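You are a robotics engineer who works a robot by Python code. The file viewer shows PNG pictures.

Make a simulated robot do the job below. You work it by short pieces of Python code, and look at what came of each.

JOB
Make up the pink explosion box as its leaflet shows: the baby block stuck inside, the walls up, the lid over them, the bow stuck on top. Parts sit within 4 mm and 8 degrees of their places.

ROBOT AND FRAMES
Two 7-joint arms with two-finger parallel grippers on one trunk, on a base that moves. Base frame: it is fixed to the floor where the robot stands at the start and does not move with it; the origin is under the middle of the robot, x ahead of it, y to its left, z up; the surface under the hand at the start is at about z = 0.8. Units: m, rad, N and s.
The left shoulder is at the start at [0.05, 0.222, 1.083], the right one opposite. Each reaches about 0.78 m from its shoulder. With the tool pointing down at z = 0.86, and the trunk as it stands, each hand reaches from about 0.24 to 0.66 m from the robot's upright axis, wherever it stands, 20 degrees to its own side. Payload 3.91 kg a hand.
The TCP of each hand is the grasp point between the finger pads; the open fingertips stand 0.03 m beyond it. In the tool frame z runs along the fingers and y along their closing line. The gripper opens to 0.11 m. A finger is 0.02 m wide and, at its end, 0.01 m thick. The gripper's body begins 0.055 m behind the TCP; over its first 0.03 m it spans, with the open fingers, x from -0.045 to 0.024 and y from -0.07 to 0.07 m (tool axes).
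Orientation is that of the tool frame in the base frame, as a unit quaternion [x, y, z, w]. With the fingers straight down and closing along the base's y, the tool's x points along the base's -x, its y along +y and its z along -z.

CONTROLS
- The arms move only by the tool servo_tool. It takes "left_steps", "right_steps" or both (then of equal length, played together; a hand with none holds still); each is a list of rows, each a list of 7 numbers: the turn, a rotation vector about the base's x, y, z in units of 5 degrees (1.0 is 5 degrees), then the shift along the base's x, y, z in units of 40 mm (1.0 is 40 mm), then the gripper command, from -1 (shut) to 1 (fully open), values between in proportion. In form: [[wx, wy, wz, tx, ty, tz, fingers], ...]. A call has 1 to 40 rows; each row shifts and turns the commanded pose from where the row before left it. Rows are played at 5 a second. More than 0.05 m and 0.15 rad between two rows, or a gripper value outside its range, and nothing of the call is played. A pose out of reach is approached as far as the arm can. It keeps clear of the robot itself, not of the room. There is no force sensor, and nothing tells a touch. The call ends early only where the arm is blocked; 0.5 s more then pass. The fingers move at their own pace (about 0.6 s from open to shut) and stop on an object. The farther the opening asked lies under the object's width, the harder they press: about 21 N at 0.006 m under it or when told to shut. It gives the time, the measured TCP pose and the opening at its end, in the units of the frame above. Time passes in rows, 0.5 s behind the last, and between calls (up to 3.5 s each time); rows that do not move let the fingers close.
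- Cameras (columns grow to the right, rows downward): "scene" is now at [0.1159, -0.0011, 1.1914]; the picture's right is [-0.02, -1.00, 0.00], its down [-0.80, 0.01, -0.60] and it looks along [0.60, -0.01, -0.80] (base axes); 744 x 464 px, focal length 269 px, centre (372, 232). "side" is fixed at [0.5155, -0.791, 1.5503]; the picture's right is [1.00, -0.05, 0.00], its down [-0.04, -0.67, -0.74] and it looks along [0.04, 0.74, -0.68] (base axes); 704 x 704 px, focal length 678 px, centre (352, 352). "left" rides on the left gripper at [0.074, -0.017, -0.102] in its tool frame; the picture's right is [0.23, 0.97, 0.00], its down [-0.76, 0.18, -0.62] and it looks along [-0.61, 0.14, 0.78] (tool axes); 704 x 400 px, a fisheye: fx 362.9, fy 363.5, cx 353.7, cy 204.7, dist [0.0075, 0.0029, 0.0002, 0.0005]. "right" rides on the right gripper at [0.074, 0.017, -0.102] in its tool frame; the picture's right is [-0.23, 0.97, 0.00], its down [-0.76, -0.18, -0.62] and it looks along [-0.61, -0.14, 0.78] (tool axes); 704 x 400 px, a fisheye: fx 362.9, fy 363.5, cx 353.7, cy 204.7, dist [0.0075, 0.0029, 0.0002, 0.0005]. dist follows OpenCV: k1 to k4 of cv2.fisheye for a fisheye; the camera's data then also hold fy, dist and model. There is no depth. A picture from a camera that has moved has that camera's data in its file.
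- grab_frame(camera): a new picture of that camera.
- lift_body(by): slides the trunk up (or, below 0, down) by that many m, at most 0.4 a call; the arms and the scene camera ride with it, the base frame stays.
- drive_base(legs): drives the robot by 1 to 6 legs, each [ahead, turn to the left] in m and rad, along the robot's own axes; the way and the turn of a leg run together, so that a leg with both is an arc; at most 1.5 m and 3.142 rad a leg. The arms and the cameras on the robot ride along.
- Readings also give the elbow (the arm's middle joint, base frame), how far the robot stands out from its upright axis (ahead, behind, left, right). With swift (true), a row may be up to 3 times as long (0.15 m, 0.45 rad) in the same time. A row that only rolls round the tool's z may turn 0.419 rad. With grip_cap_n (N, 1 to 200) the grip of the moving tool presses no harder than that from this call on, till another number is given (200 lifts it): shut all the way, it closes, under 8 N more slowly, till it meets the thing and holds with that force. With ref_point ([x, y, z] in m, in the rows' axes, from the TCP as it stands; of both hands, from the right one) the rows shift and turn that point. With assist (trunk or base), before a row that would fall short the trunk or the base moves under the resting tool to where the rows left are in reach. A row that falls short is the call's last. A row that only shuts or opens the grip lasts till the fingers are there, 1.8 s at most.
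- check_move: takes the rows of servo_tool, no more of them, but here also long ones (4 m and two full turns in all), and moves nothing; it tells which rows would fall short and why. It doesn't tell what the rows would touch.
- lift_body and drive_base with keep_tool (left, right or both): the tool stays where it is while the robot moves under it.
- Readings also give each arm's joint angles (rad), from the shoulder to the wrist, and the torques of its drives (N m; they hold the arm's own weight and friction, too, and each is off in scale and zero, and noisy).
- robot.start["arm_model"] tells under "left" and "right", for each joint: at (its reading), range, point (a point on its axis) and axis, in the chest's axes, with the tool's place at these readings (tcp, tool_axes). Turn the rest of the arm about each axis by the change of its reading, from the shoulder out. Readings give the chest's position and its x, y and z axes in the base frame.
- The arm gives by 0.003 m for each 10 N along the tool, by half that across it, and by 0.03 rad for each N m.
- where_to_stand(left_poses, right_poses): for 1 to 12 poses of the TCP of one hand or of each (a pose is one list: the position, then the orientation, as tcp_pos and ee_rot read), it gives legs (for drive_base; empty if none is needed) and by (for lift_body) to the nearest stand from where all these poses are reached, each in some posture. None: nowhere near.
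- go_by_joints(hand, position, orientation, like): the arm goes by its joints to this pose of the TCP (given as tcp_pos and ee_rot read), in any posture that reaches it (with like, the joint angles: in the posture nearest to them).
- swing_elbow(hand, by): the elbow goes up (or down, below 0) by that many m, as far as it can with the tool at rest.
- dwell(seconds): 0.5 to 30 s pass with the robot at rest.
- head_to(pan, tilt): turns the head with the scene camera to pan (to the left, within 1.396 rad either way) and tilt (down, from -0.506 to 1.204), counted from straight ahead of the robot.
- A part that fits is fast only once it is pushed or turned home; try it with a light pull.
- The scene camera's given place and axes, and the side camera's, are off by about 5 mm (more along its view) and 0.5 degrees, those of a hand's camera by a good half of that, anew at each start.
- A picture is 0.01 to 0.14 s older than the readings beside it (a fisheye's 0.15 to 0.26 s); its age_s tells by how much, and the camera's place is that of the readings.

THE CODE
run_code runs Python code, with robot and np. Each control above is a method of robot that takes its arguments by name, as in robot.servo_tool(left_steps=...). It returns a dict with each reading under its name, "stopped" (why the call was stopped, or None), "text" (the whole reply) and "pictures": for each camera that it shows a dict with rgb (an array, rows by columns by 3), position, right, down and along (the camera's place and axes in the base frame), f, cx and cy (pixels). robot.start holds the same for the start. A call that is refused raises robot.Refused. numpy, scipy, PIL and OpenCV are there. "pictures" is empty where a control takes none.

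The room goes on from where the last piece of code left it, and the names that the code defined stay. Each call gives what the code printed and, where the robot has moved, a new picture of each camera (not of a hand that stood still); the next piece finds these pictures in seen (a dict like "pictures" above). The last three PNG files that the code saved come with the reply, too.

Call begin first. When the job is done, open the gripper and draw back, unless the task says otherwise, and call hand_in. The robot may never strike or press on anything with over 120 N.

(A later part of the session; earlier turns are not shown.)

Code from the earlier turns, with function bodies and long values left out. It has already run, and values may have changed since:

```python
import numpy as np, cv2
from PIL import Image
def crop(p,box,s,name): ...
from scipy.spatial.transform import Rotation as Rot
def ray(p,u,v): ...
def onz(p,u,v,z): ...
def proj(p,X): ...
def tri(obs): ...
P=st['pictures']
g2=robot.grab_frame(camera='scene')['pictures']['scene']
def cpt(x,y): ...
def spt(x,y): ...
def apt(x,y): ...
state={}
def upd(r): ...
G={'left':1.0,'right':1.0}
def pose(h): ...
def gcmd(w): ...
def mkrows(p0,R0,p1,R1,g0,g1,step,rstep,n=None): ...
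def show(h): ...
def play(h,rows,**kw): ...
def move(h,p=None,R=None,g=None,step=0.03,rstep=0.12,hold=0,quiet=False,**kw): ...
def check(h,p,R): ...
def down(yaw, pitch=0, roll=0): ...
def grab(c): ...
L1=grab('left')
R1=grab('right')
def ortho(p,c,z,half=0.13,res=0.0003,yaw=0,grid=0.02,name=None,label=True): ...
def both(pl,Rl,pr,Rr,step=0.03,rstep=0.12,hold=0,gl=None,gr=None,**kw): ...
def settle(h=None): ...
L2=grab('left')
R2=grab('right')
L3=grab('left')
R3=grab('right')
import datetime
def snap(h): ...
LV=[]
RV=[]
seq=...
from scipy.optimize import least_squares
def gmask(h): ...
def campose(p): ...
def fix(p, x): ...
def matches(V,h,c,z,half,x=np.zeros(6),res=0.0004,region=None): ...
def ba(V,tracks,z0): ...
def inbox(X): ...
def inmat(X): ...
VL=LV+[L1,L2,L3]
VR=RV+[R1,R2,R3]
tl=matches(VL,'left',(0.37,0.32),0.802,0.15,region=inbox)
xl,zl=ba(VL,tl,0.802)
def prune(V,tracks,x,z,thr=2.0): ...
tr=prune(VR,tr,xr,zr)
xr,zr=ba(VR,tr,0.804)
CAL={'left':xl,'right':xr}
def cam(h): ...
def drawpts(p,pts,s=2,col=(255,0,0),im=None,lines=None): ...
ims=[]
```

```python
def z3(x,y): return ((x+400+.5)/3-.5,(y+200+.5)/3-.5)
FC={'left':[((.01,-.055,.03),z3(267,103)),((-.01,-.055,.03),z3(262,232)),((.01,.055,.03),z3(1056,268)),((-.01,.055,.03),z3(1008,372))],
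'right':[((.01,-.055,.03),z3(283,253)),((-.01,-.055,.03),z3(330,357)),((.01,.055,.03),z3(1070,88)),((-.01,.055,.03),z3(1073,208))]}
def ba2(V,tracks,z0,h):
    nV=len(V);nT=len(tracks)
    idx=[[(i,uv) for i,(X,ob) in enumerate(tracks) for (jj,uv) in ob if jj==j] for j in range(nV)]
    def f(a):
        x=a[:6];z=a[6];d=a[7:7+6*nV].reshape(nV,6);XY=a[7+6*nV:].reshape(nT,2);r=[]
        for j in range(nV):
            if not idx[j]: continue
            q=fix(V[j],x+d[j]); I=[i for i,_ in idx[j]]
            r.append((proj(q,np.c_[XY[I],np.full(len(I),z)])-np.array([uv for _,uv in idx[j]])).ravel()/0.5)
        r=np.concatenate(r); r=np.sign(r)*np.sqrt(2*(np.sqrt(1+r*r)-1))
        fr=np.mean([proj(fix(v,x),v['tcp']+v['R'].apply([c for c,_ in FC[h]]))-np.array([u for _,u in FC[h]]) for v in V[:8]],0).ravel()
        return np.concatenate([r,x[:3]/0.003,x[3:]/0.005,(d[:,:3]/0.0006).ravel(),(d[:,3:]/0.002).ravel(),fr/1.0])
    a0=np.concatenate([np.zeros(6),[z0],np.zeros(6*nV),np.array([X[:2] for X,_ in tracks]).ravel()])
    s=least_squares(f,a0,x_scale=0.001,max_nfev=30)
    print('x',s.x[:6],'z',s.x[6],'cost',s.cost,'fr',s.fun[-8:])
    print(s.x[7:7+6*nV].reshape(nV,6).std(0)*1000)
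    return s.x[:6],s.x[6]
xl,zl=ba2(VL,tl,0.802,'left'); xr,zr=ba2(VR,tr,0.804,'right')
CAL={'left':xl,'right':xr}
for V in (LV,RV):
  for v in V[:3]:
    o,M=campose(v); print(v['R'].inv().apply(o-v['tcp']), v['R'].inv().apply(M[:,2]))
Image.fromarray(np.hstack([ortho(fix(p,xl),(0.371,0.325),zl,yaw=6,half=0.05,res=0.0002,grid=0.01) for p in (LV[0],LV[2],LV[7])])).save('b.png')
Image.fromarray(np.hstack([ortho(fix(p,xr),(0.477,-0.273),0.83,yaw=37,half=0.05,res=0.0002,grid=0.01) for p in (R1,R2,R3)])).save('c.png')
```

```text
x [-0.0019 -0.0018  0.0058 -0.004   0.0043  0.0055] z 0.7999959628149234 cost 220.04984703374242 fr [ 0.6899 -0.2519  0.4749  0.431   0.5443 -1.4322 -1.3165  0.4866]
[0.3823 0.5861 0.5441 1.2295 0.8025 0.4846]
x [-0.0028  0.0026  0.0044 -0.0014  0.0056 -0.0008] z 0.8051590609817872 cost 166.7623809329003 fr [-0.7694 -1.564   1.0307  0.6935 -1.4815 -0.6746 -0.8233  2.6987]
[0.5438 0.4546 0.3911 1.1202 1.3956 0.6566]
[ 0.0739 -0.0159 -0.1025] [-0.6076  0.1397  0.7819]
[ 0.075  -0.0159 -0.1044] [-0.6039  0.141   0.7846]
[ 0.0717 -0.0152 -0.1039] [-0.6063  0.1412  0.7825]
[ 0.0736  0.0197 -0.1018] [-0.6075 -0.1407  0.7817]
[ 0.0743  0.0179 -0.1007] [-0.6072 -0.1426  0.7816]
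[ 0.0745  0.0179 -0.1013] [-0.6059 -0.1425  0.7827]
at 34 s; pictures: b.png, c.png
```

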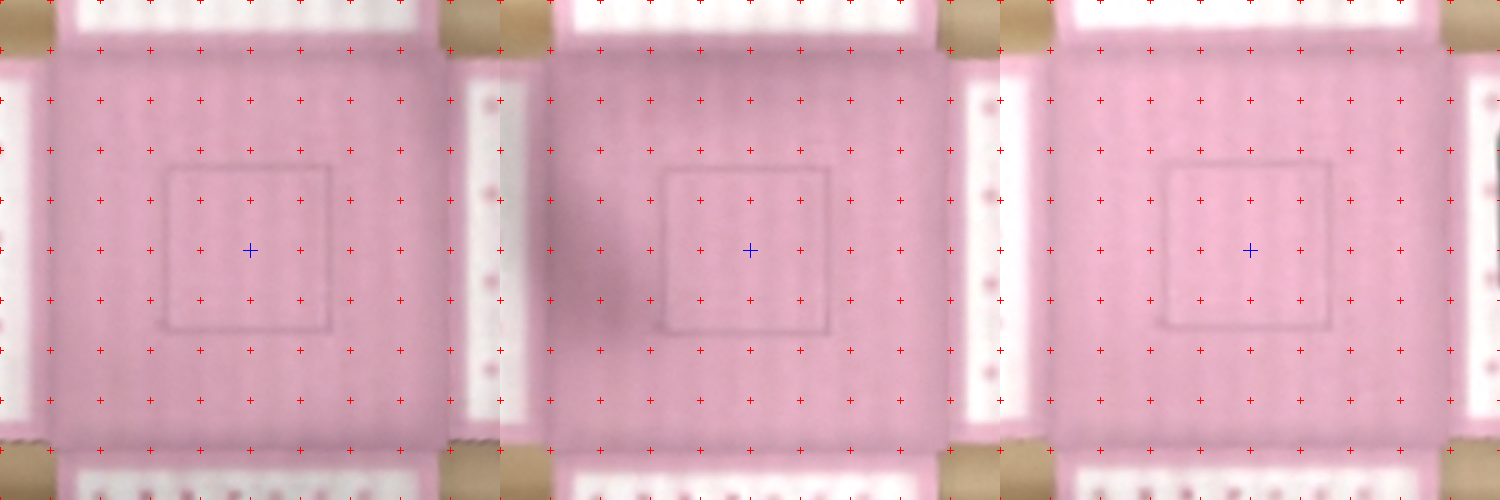

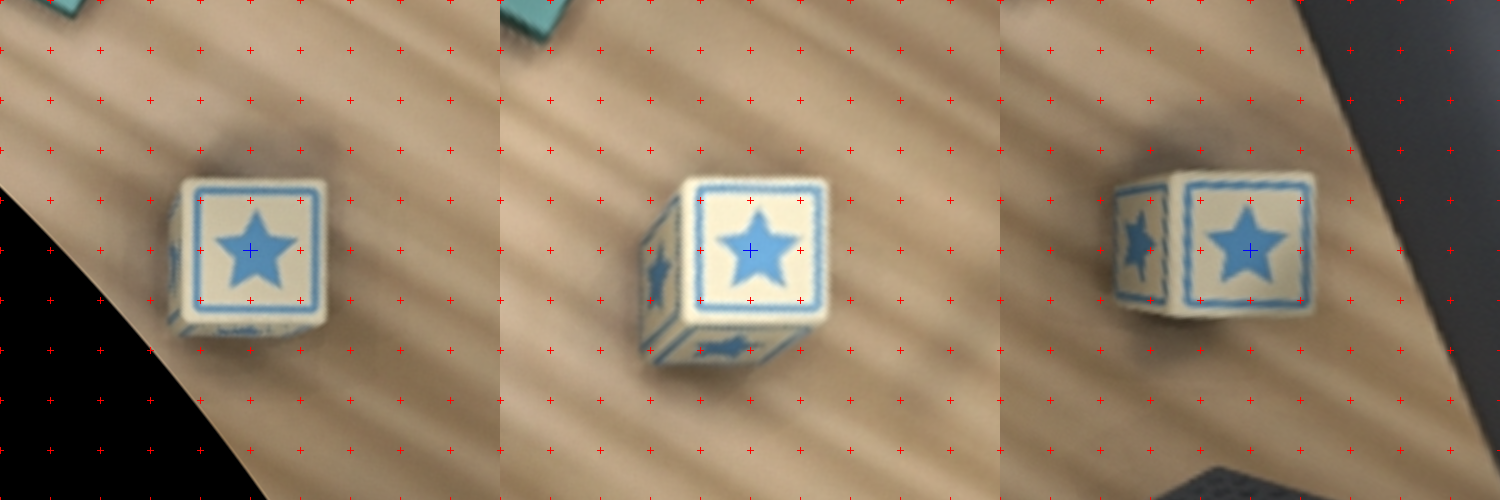

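```python
def short(r):
    for l in r['text'].split('\n'):
        if not any(l.startswith(k) for k in ('t:','left_','right_','trunk travel','robot x','stands out','chest','head pan')): print('  >>',l)
def play(h,rows,**kw):
    r=None
    for i in range(0,len(rows),40):
        r=upd(robot.servo_tool(**{h+'_steps':rows[i:i+40]},**kw)); short(r)
        if r['stopped']: print('STOPPED',r['stopped']);break
    return r
move('right',[0.50,-0.16,0.92],down(0))
move('left',[0.36,0.30,0.98],down(7))
move('right',[0.477,-0.2735,0.90],down(-53),g=gcmd(0.06))
move('right',[0.477,-0.2735,0.868],down(-53),hold=2); settle()
p=cam('right')
ortho(p,(0.477,-0.2735),0.83,yaw=-53,half=0.05,res=0.0002,grid=0.01,name='a.png')
for n,uv,z in [('lamp',(130,115),0.76),('desk corner',(187,200),0.75),('desk l',(20,215),0.75)]:
    print(n,onz(P['side'],*uv,z))
print(tri([(P['side'],187,200),(g2,236,228)]))
print(robot.where_to_stand(right_poses=[[0.3715,0.3255,0.845]+list(down(6).as_quat())])['text'])
```

```text
>> right joints allow a turn about the tool's z of: [5.236, -0.698]
right p [ 0.5011 -0.1607  0.9202] z [ 0.004 -0.002 -1.   ] y [-0.004  1.    -0.002] gap 0.1099 stop None
  >> left joints allow a turn about the tool's z of: [0.698, -5.061]
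left p [0.36   0.2984 0.9825] z [ 0.0041 -0.0017 -1.    ] y [-0.1238  0.9923 -0.0022] gap 0.1099 stop None
  >> right joints allow a turn about the tool's z of: [4.538, -1.396]
right p [ 0.4766 -0.2739  0.8999] z [ 0.0045 -0.0045 -1.    ] y [0.7984 0.6021 0.0009] gap 0.0597 stop None
  >> right joints allow a turn about the tool's z of: [4.363, -1.396]
right p [ 0.4772 -0.2732  0.8677] z [-0.      0.0045 -1.    ] y [0.7995 0.6007 0.0027] gap 0.0597 stop None
lamp [-0.0022  1.0835  0.76  ]
desk corner [0.2108 0.6231 0.75  ]
desk l [-0.1551  0.5771  0.75  ]
(array([ 0.2618, -0.1338,  1.2827]), [0.15015633913796822, 0.1501563391379683])
legs: [[0.0, 1.107], [0.1677, 0.0], [0.0, -1.107]]
by: 0.0
at 41 s; pictures: scene, right, left, side, a.png
```

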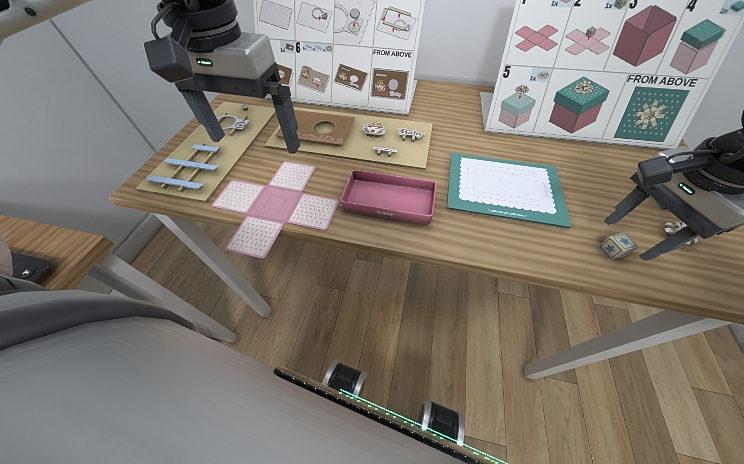

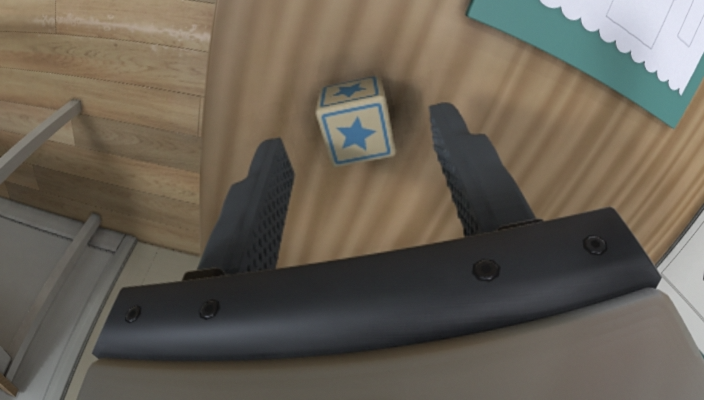

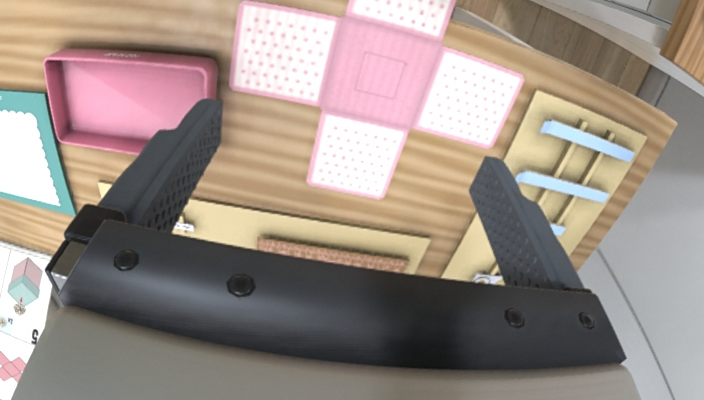

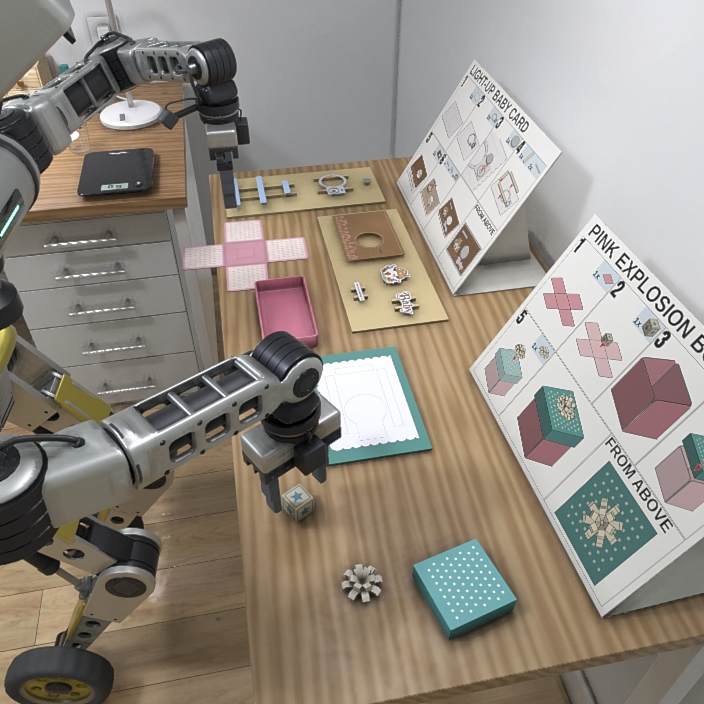

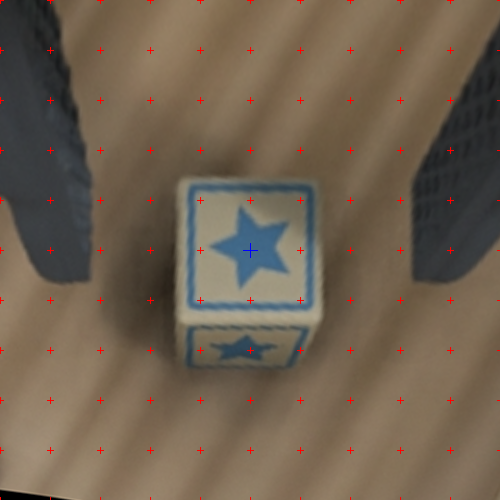

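```python
move('right',[0.4775,-0.2735,0.843],down(-53),step=0.01,hold=1)
move('right',g=-1,hold=3); settle()
pg=cam('right'); zgrip=pose('right')[0][2]; print('zgrip',zgrip)
move('right',[0.46,-0.26,0.95],down(-53),step=0.02,hold=1); settle()
ph=cam('right')
Image.fromarray(np.hstack([cv2.resize(q['rgb'][50:300,230:500],None,fx=3,fy=3,interpolation=cv2.INTER_CUBIC) for q in (pg,ph)])).save('a.png')
```

```text
>> right joints allow a turn about the tool's z of: [4.363, -1.396]
right p [ 0.4775 -0.2734  0.8428] z [-0.0018  0.0054 -1.    ] y [0.7995 0.6007 0.0018] gap 0.0597 stop None
  >> right joints allow a turn about the tool's z of: [4.363, -1.396]
right p [ 0.4774 -0.2734  0.8427] z [-0.0009  0.0027 -1.    ] y [0.7995 0.6007 0.0009] gap 0.029 stop None
zgrip 0.8427
  >> right joints allow a turn about the tool's z of: [4.363, -1.571]
right p [ 0.4585 -0.2604  0.9505] z [-0.0009 -0.0018 -1.    ] y [ 0.8     0.6    -0.0018] gap 0.029 stop None
at 46 s; pictures: scene, right, side, a.png
```

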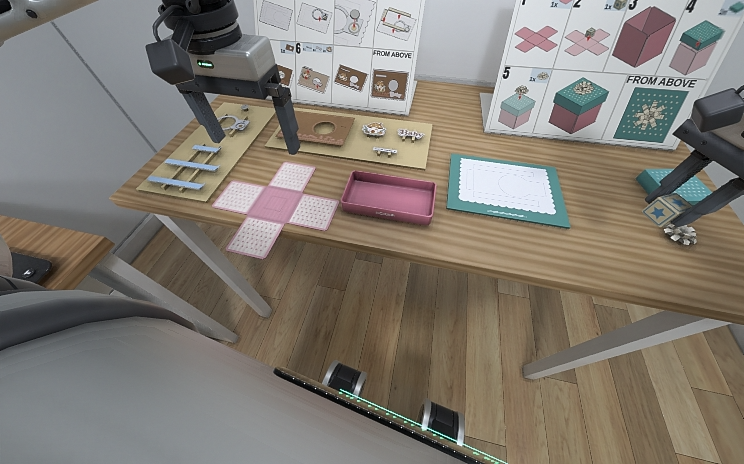

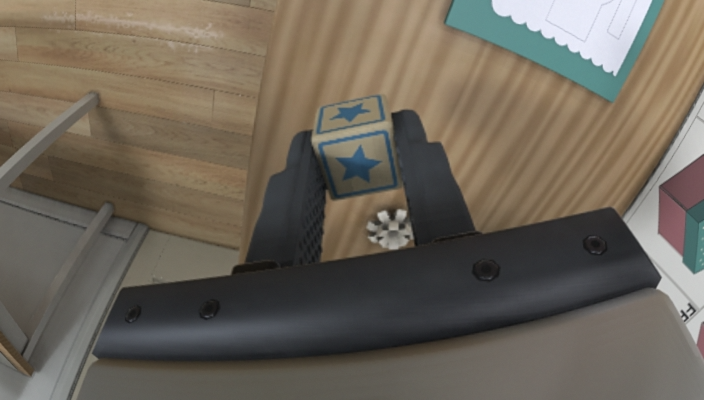

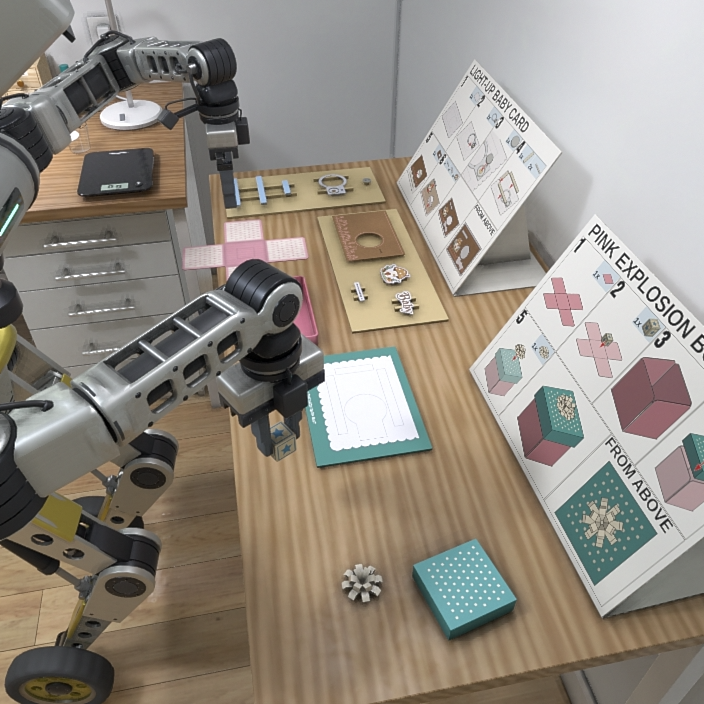

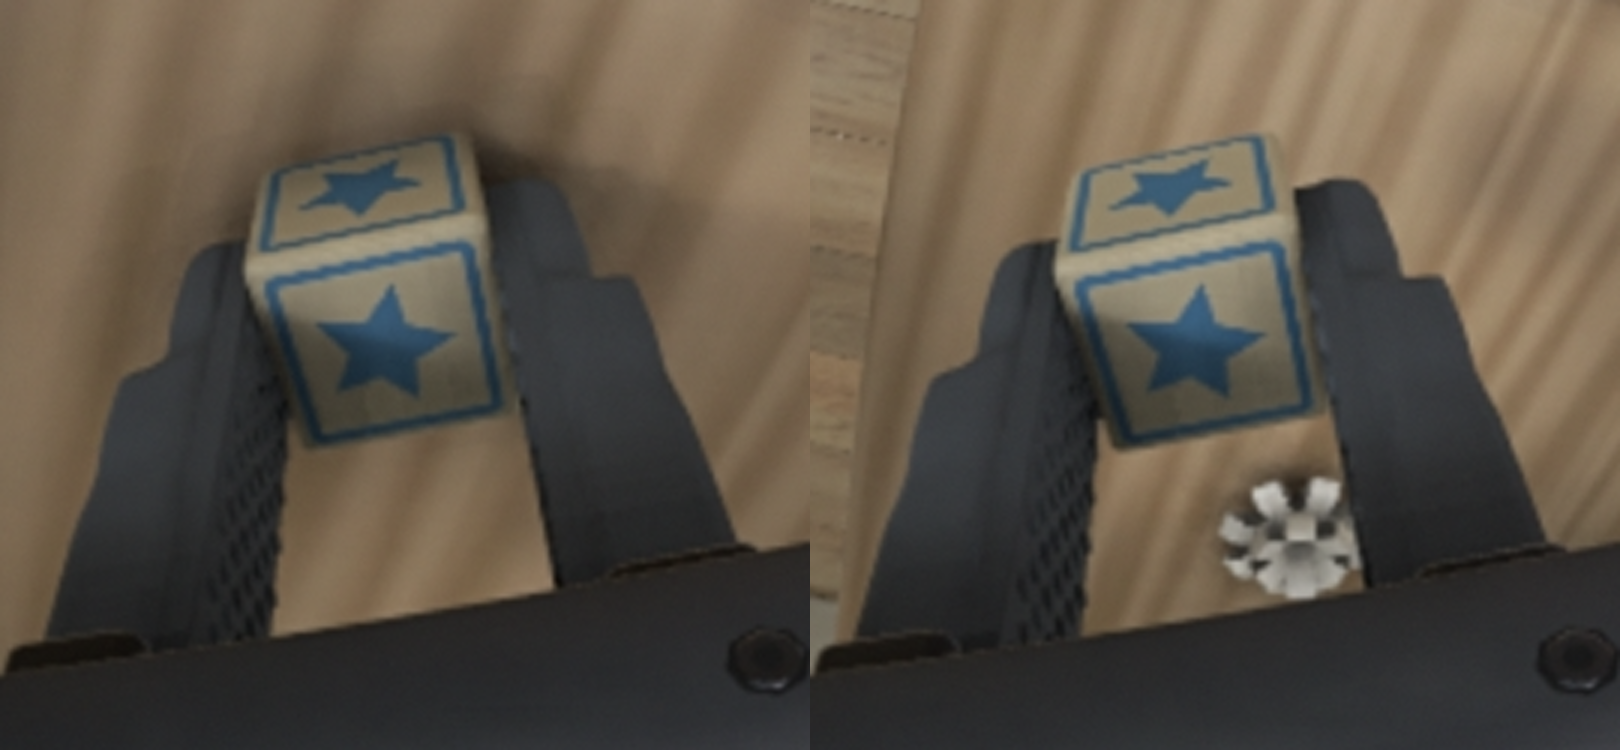

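```python
def frame(z,y):
    z=np.array(z,float);z/=np.linalg.norm(z);y=np.array(y,float);y-=z*(y@z);y/=np.linalg.norm(y)
    return Rot.from_matrix(np.stack([np.cross(y,z),y,z],1))
Rt=frame([0.0,1,0.05],[1,0,0])
r=check('right',[0.34,-0.12,1.0],Rt)
if 'every row' in r['text']:
    move('right',[0.34,-0.12,1.0],Rt,hold=1)
    upd(robot.head_to(pan=-0.2,tilt=0.7))
    p=grab('scene'); u,v=proj(p,pose('right')[0]+Rt.apply([0,0,0.03])).astype(int)
    crop(p,(u-60,v-50,u+60,v+50),8,'a.png')
```

```text
every row is in reach
  >> right joints allow a turn about the tool's z of: [5.236, -2.094]
right p [ 0.3411 -0.1188  1.0009] z [-0.001   0.9988  0.049 ] y [1.    0.001 0.001] gap 0.0002 stop None
at 51 s; pictures: scene, right, side, a.png
```

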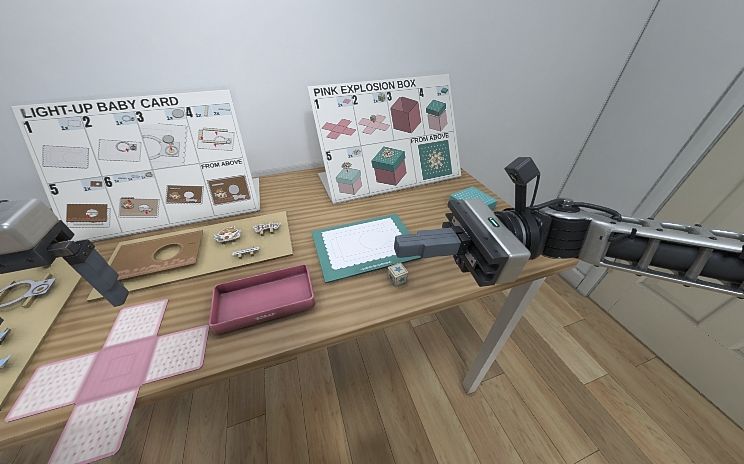

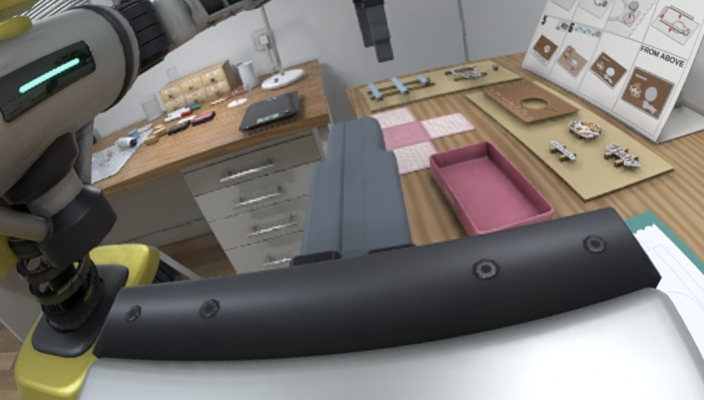

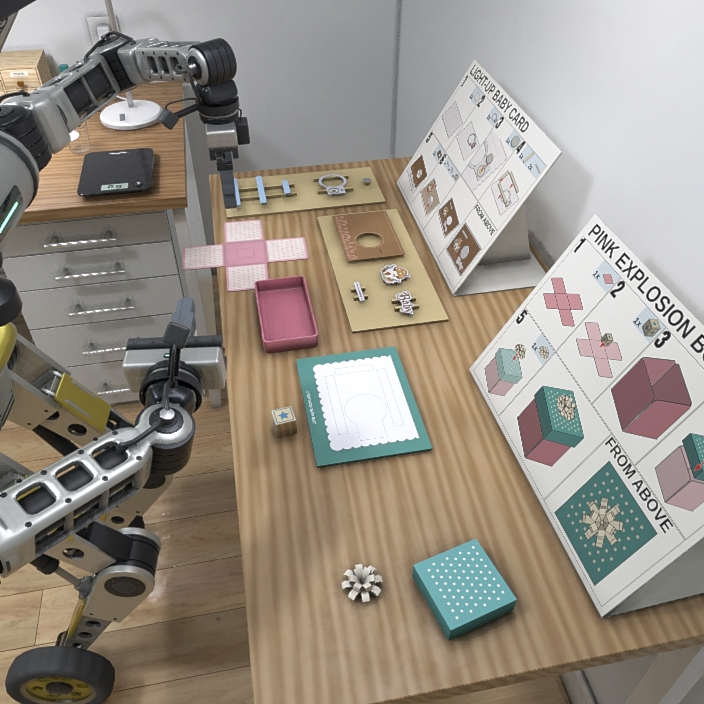

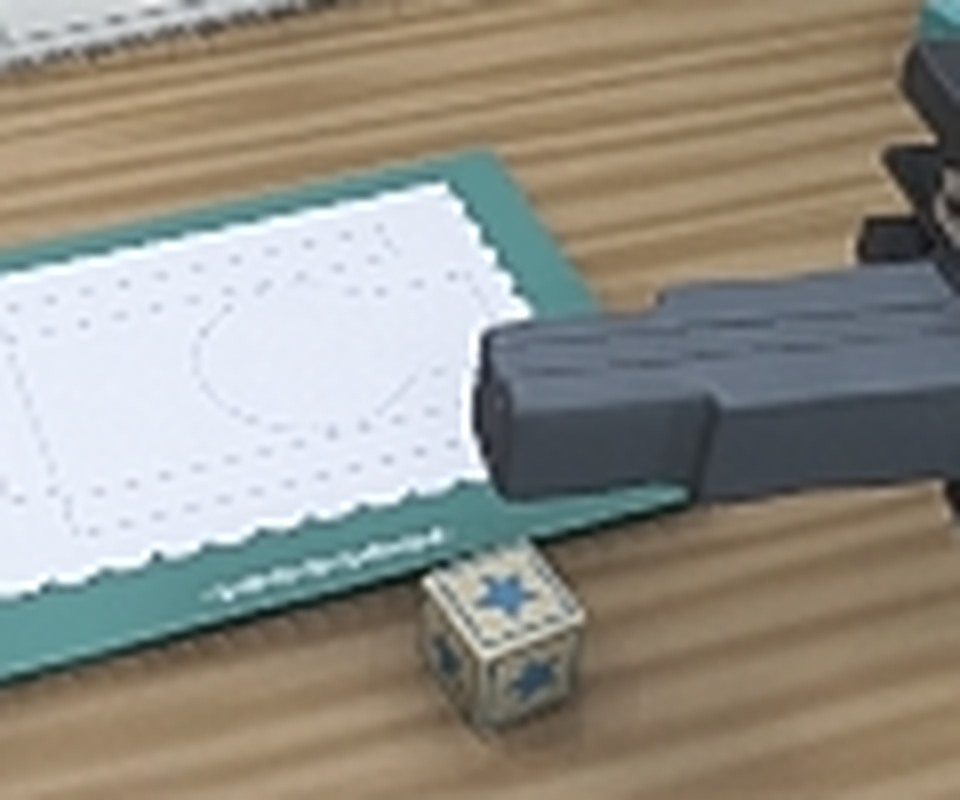

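```python
crop(seen['side'],(255,390,315,450),14,'a.png')
crop(P['side'],(267,472,327,532),14,'b.png')
X,e=tri([(seen['side'],283,414),(seen['scene'],397,269)]);print(X,e)
print(state['text'])
```

```text
[ 0.4532 -0.1322  0.8313] [0.00018032428927844022, 0.00018032428927850156]
t: 50.5
left_tcp_pos: [0.3602, 0.299, 0.9822]
left_ee_rot: [-0.063, 0.998, -0.002, 0.001]
left_finger_gap: 0.1099
left_joint angles: [1.71, 1.246, -1.415, 2.08, -1.388, 1.796, -2.157]
left_joint torques: [7.3, -0.64, 5.61, -2.48, 0.19, -0.08, 0.14]
left_elbow: [0.1625, 0.4974, 1.1017]
right_tcp_pos: [0.3412, -0.1188, 1.001]
right_ee_rot: [-0.486, -0.489, -0.512, 0.513]
right_finger_gap: 0.0002
right_joint angles: [1.042, 1.306, -1.323, 2.129, -0.023, 0.773, -1.845]
right_joint torques: [7.21, 5.19, 5.69, 0.88, 0.49, 0.32, -0.15]
right_elbow: [0.1361, -0.5039, 1.042]
trunk travel left (down, up): [-0.325, 0.157]
robot x, y, heading: [-0.0036, -0.001, -0.001]
stands out: [0.408, 0.293, 0.562, 0.569]
chest position: [-0.0002, 0.0007, 1.0847]
chest axes: [[1.0, 0.0, 0.0], [0.0, 1.0, 0.0], [0.0, 0.0, 1.0]]
head pan, tilt: [-0.201, 0.7]
at 51 s; pictures: a.png, b.png
```

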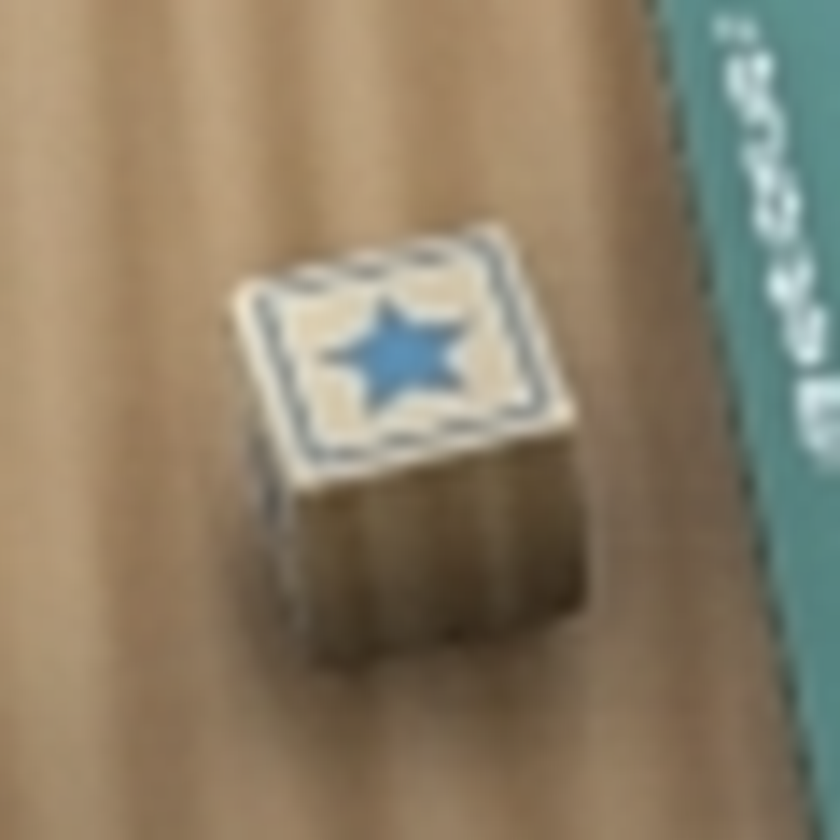

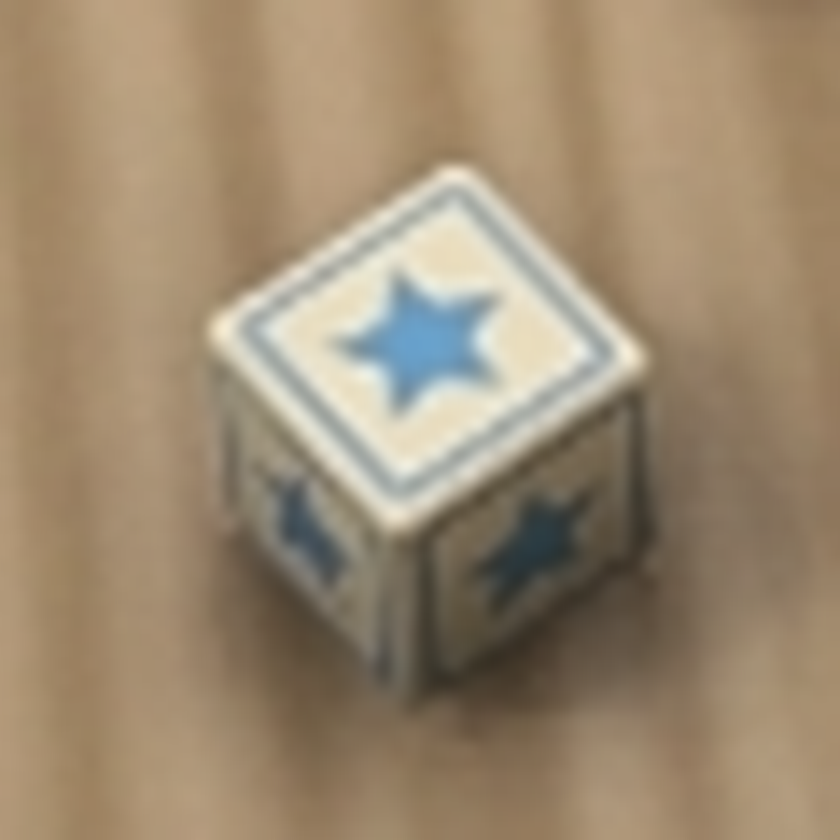

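```python
move('right',[0.38,-0.33,1.0],down(-30),g=1)
upd(robot.head_to(pan=-0.1,tilt=0.9))
move('left',[0.40,0.0,0.98],down(13))
move('left',[0.45,-0.125,0.90],down(13),hold=2); settle()
pa=cam('left')
r=check('left',[0.45,-0.125,0.90],down(103,-45))
ortho(pa,(0.453,-0.132),0.83,yaw=13,half=0.05,res=0.0002,grid=0.01,name='a.png')
```

```text
>> right joints allow a turn about the tool's z of: [4.887, -1.047]
right p [ 0.3781 -0.3304  1.0007] z [ 0.0049  0.0028 -1.    ] y [0.4969 0.8678 0.0049] gap 0.1101 stop None
  >> left joints allow a turn about the tool's z of: [1.396, -5.236]
left p [ 0.3995 -0.      0.9796] z [ 0.0018  0.0022 -1.    ] y [-0.2245  0.9745  0.0018] gap 0.1099 stop None
  >> left joints allow a turn about the tool's z of: [1.222, -4.712]
left p [ 0.4484 -0.1247  0.899 ] z [ 0.  0. -1.] y [-0.2225  0.9749  0.    ] gap 0.1099 stop None
every row is in reach
at 60 s; pictures: scene, right, left, side, a.png
```

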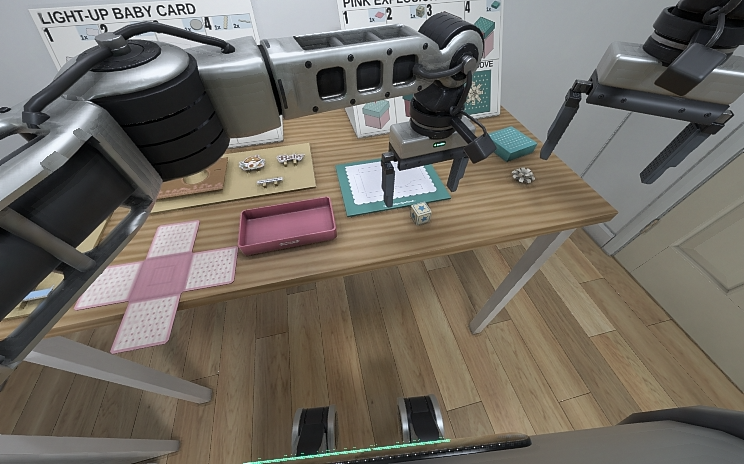

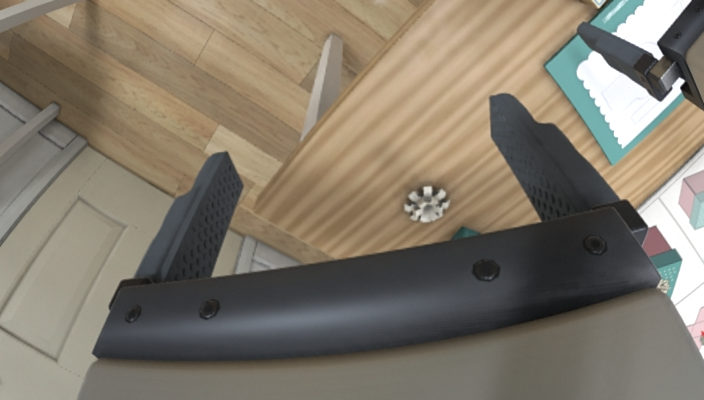

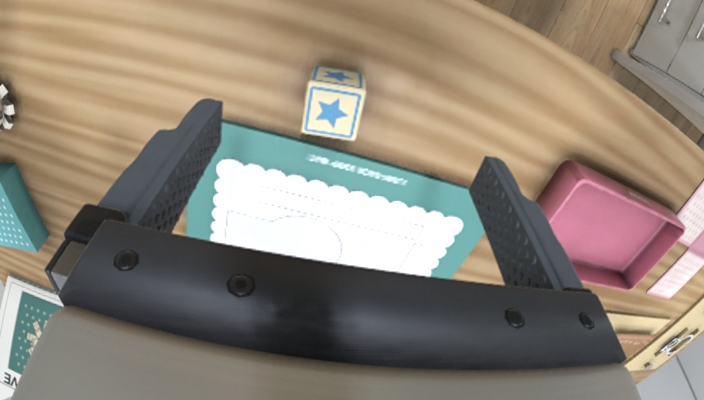

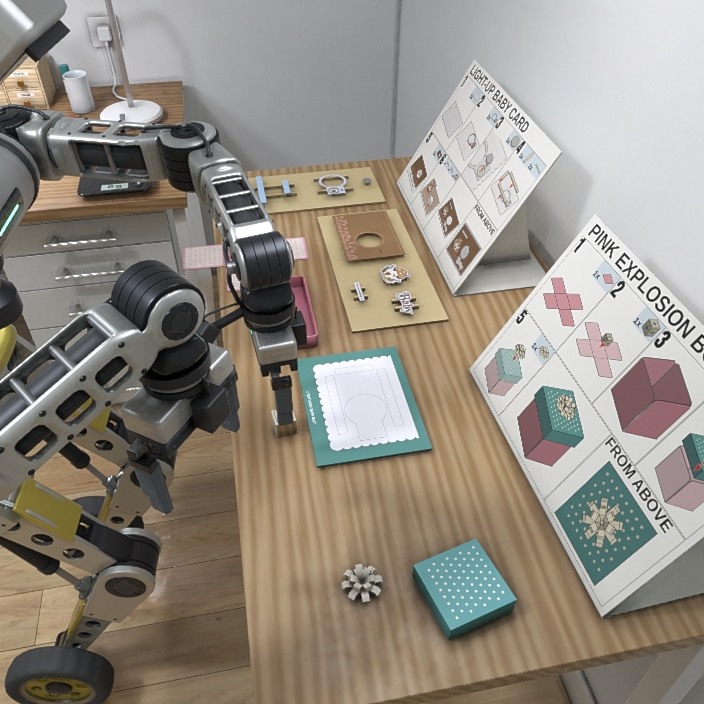

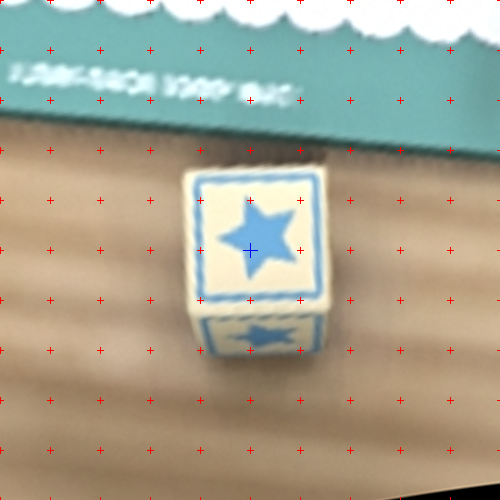

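```python
def cuboid(c,size,R):
    s=np.array(size)/2
    V=np.array([[a,b,d] for a in(-1,1) for b in(-1,1) for d in(-1,1)])*s
    W=np.array(c)+R.apply(V)
    return [(W[i],W[j]) for i in range(8) for j in range(i) if bin(i^j).count('1')==1]
Rz=lambda a:Rot.from_euler('z',a,degrees=True)
def fingers(p,gap):
    return sum([cuboid(p['tcp']+p['R'].apply([0,s*(gap/2+0.005),0.015]),(0.02,0.01,0.03),p['R']) for s in(-1,1)],[])
im=drawpts(pg,[],4,lines=cuboid((0.4772,-0.2735,0.815),(0.03,)*3,Rz(37)))
im=drawpts(pg,[],4,(0,255,0),im,lines=fingers(pg,0.029))
im2=drawpts(pa,[],4,lines=cuboid((0.4553,-0.133,0.815),(0.03,)*3,Rz(15.5)))
Image.fromarray(np.hstack([im[200:1000,1000:1900],im2[100:900,1000:1700]])).save('a.png')
```

```text
at 60 s; pictures: a.png
```

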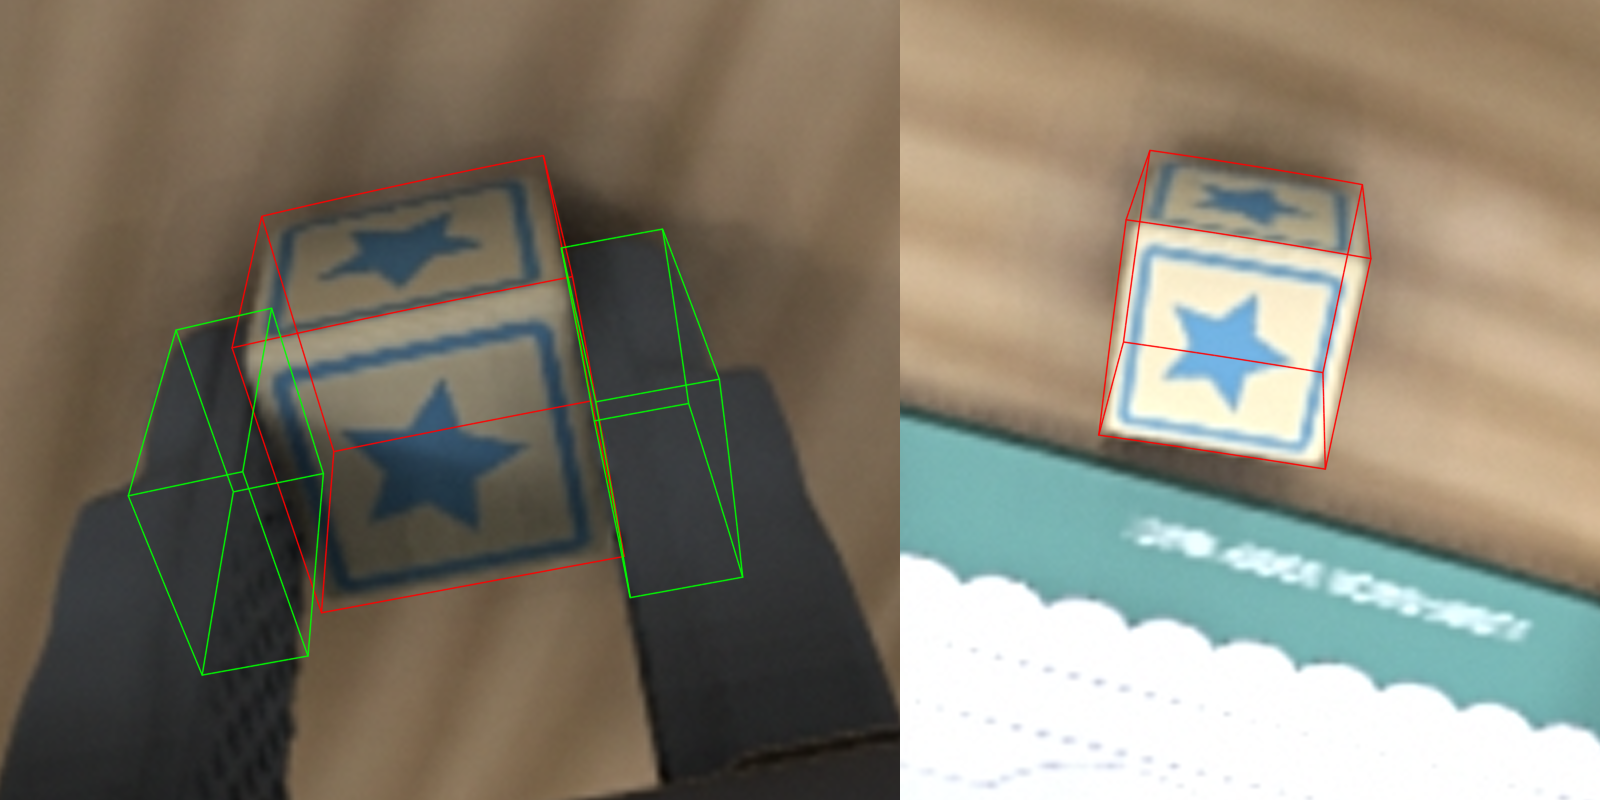

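```python
cb=np.array([0.4555,-0.133,0.8145])
Rp=down(105.5,-50); d=Rp.apply([0,0,1]); print(d)
tp=cb-0.0255*d
move('left',tp-0.05*d+[0,0,0.03],Rp,g=gcmd(0.05))
move('left',tp-0.035*d,Rp,step=0.015,hold=2); settle()
pb=cam('left')
im=drawpts(pb,[],4,lines=cuboid(cb,(0.029,)*3,Rz(15.5)))
im=drawpts(pb,[],4,(0,255,0),im,lines=fingers(pb,0.05))
Image.fromarray(im[0:1000,900:2000]).save('a.png')
```

```text
[ 0.2047 -0.7382 -0.6428]
  >> left joints allow a turn about the tool's z of: [3.142, -3.491]
left p [ 0.4411 -0.0758  0.8932] z [ 0.2042 -0.7408 -0.64  ] y [-0.9632 -0.2689  0.0039] gap 0.0501 stop None
  >> left joints allow a turn about the tool's z of: [4.538, -3.491]
left p [ 0.4424 -0.0882  0.854 ] z [ 0.2071 -0.7374 -0.6429] y [-0.963  -0.2695 -0.0011] gap 0.0501 stop None
at 65 s; pictures: scene, left, side, a.png
```

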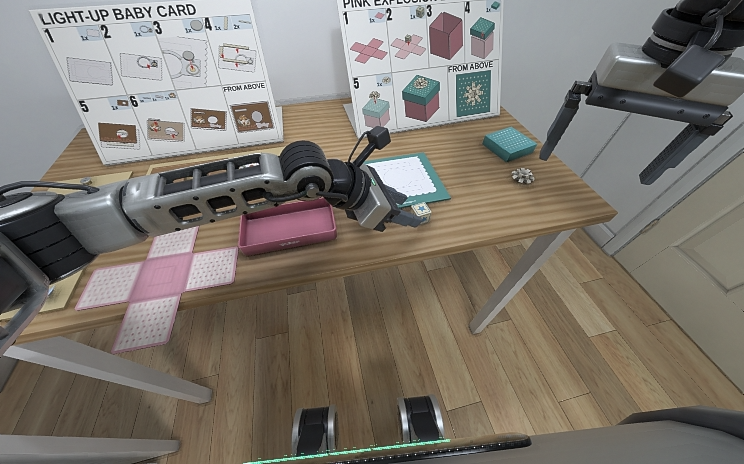

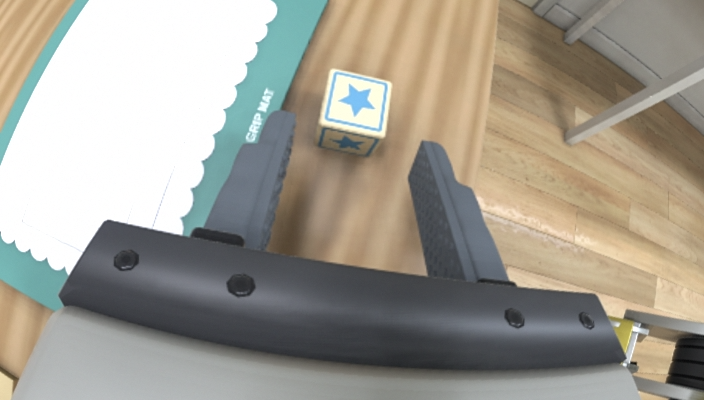

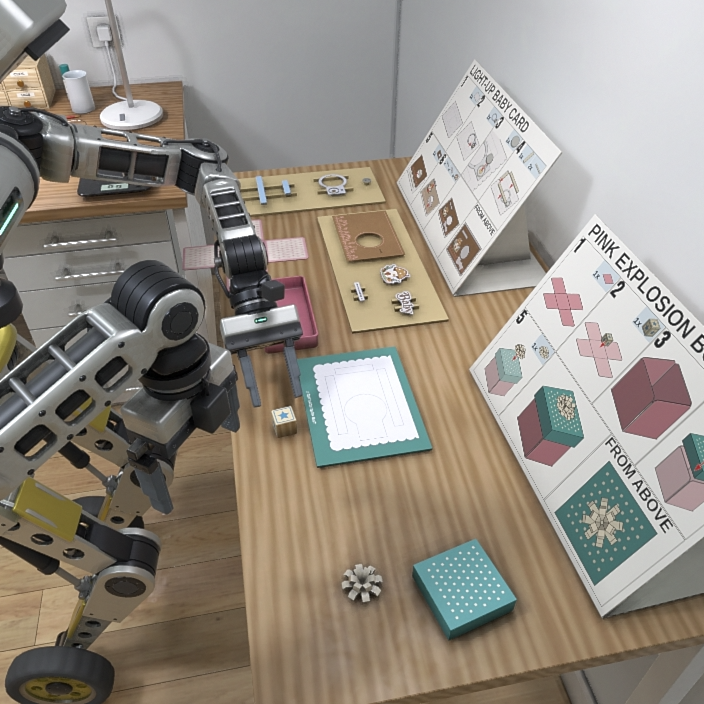

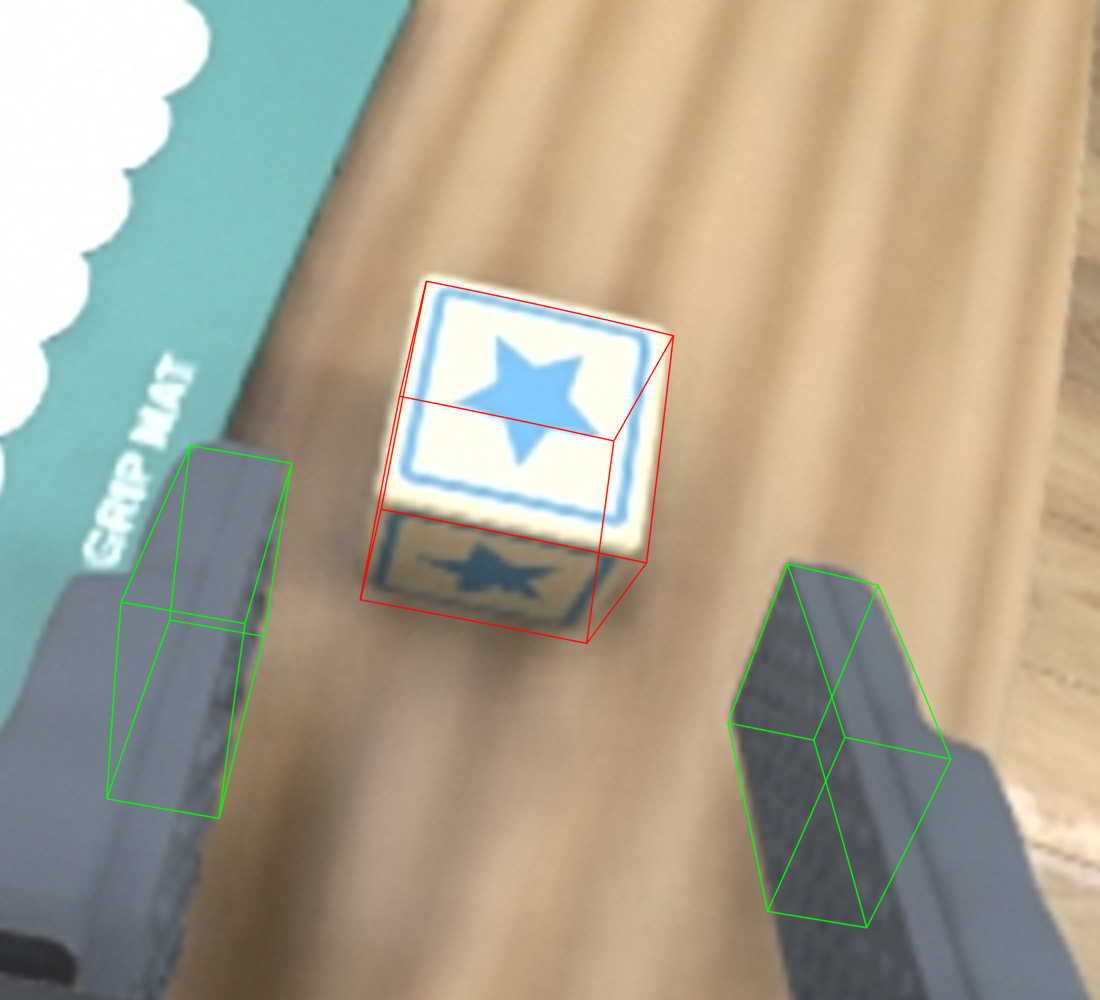

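```python
tp=cb+[0,-0.001,0.0005]-0.025*d
move('left',tp,Rp,step=0.008,hold=1)
move('left',g=-1,hold=3)
p0,R0=pose('left'); off=R0.inv().apply(cb-p0); print(off)
move('left',p0+[0,0,0.025],Rp,step=0.008,hold=1)
# rows about the block's centre
def path(h,poses,g=None,hold=0,**kw):
    p,R=pose(h); rows=[]; g=G[h] if g is None else g
    for q,Q in poses:
        rows+=mkrows(p,R,q,Q,g,g,0.045,0.14); p,R=np.array(q),Q
    G[h]=g
    r=play(h,rows+[[0]*6+[g]]*hold,**kw); show(h); return r
ps=[]
for s in np.linspace(0,1,13)[1:]:
    Q=down(105.5-45*s,-50+50*s); c=cb+[-0.008*s,0.012*s,0.025]; ps.append((c-Q.apply(off),Q))
path('left',ps,hold=1)
```

```text
>> left joints allow a turn about the tool's z of: [4.538, -3.665]
left p [ 0.4512 -0.116   0.8313] z [ 0.2042 -0.7349 -0.6467] y [-0.9639 -0.2664 -0.0017] gap 0.0498 stop None
  >> left joints allow a turn about the tool's z of: [4.538, -3.665]
left p [ 0.4514 -0.1159  0.8311] z [ 0.2042 -0.7349 -0.6467] y [-0.9639 -0.2664 -0.0017] gap 0.0295 stop None
[-0.0013  0.0006  0.0241]
  >> left joints allow a turn about the tool's z of: [4.538, -3.491]
left p [ 0.4511 -0.1161  0.8553] z [ 0.2043 -0.7401 -0.6407] y [-0.9637 -0.2671  0.0012] gap 0.0295 stop None
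  >> left joints allow a turn about the tool's z of: [2.094, -3.84]
left p [ 0.4484 -0.1217  0.865 ] z [-0.0013  0.0062 -1.    ] y [-0.8696  0.4937  0.0042] gap 0.0295 stop None
at 72 s; pictures: scene, left, side
```

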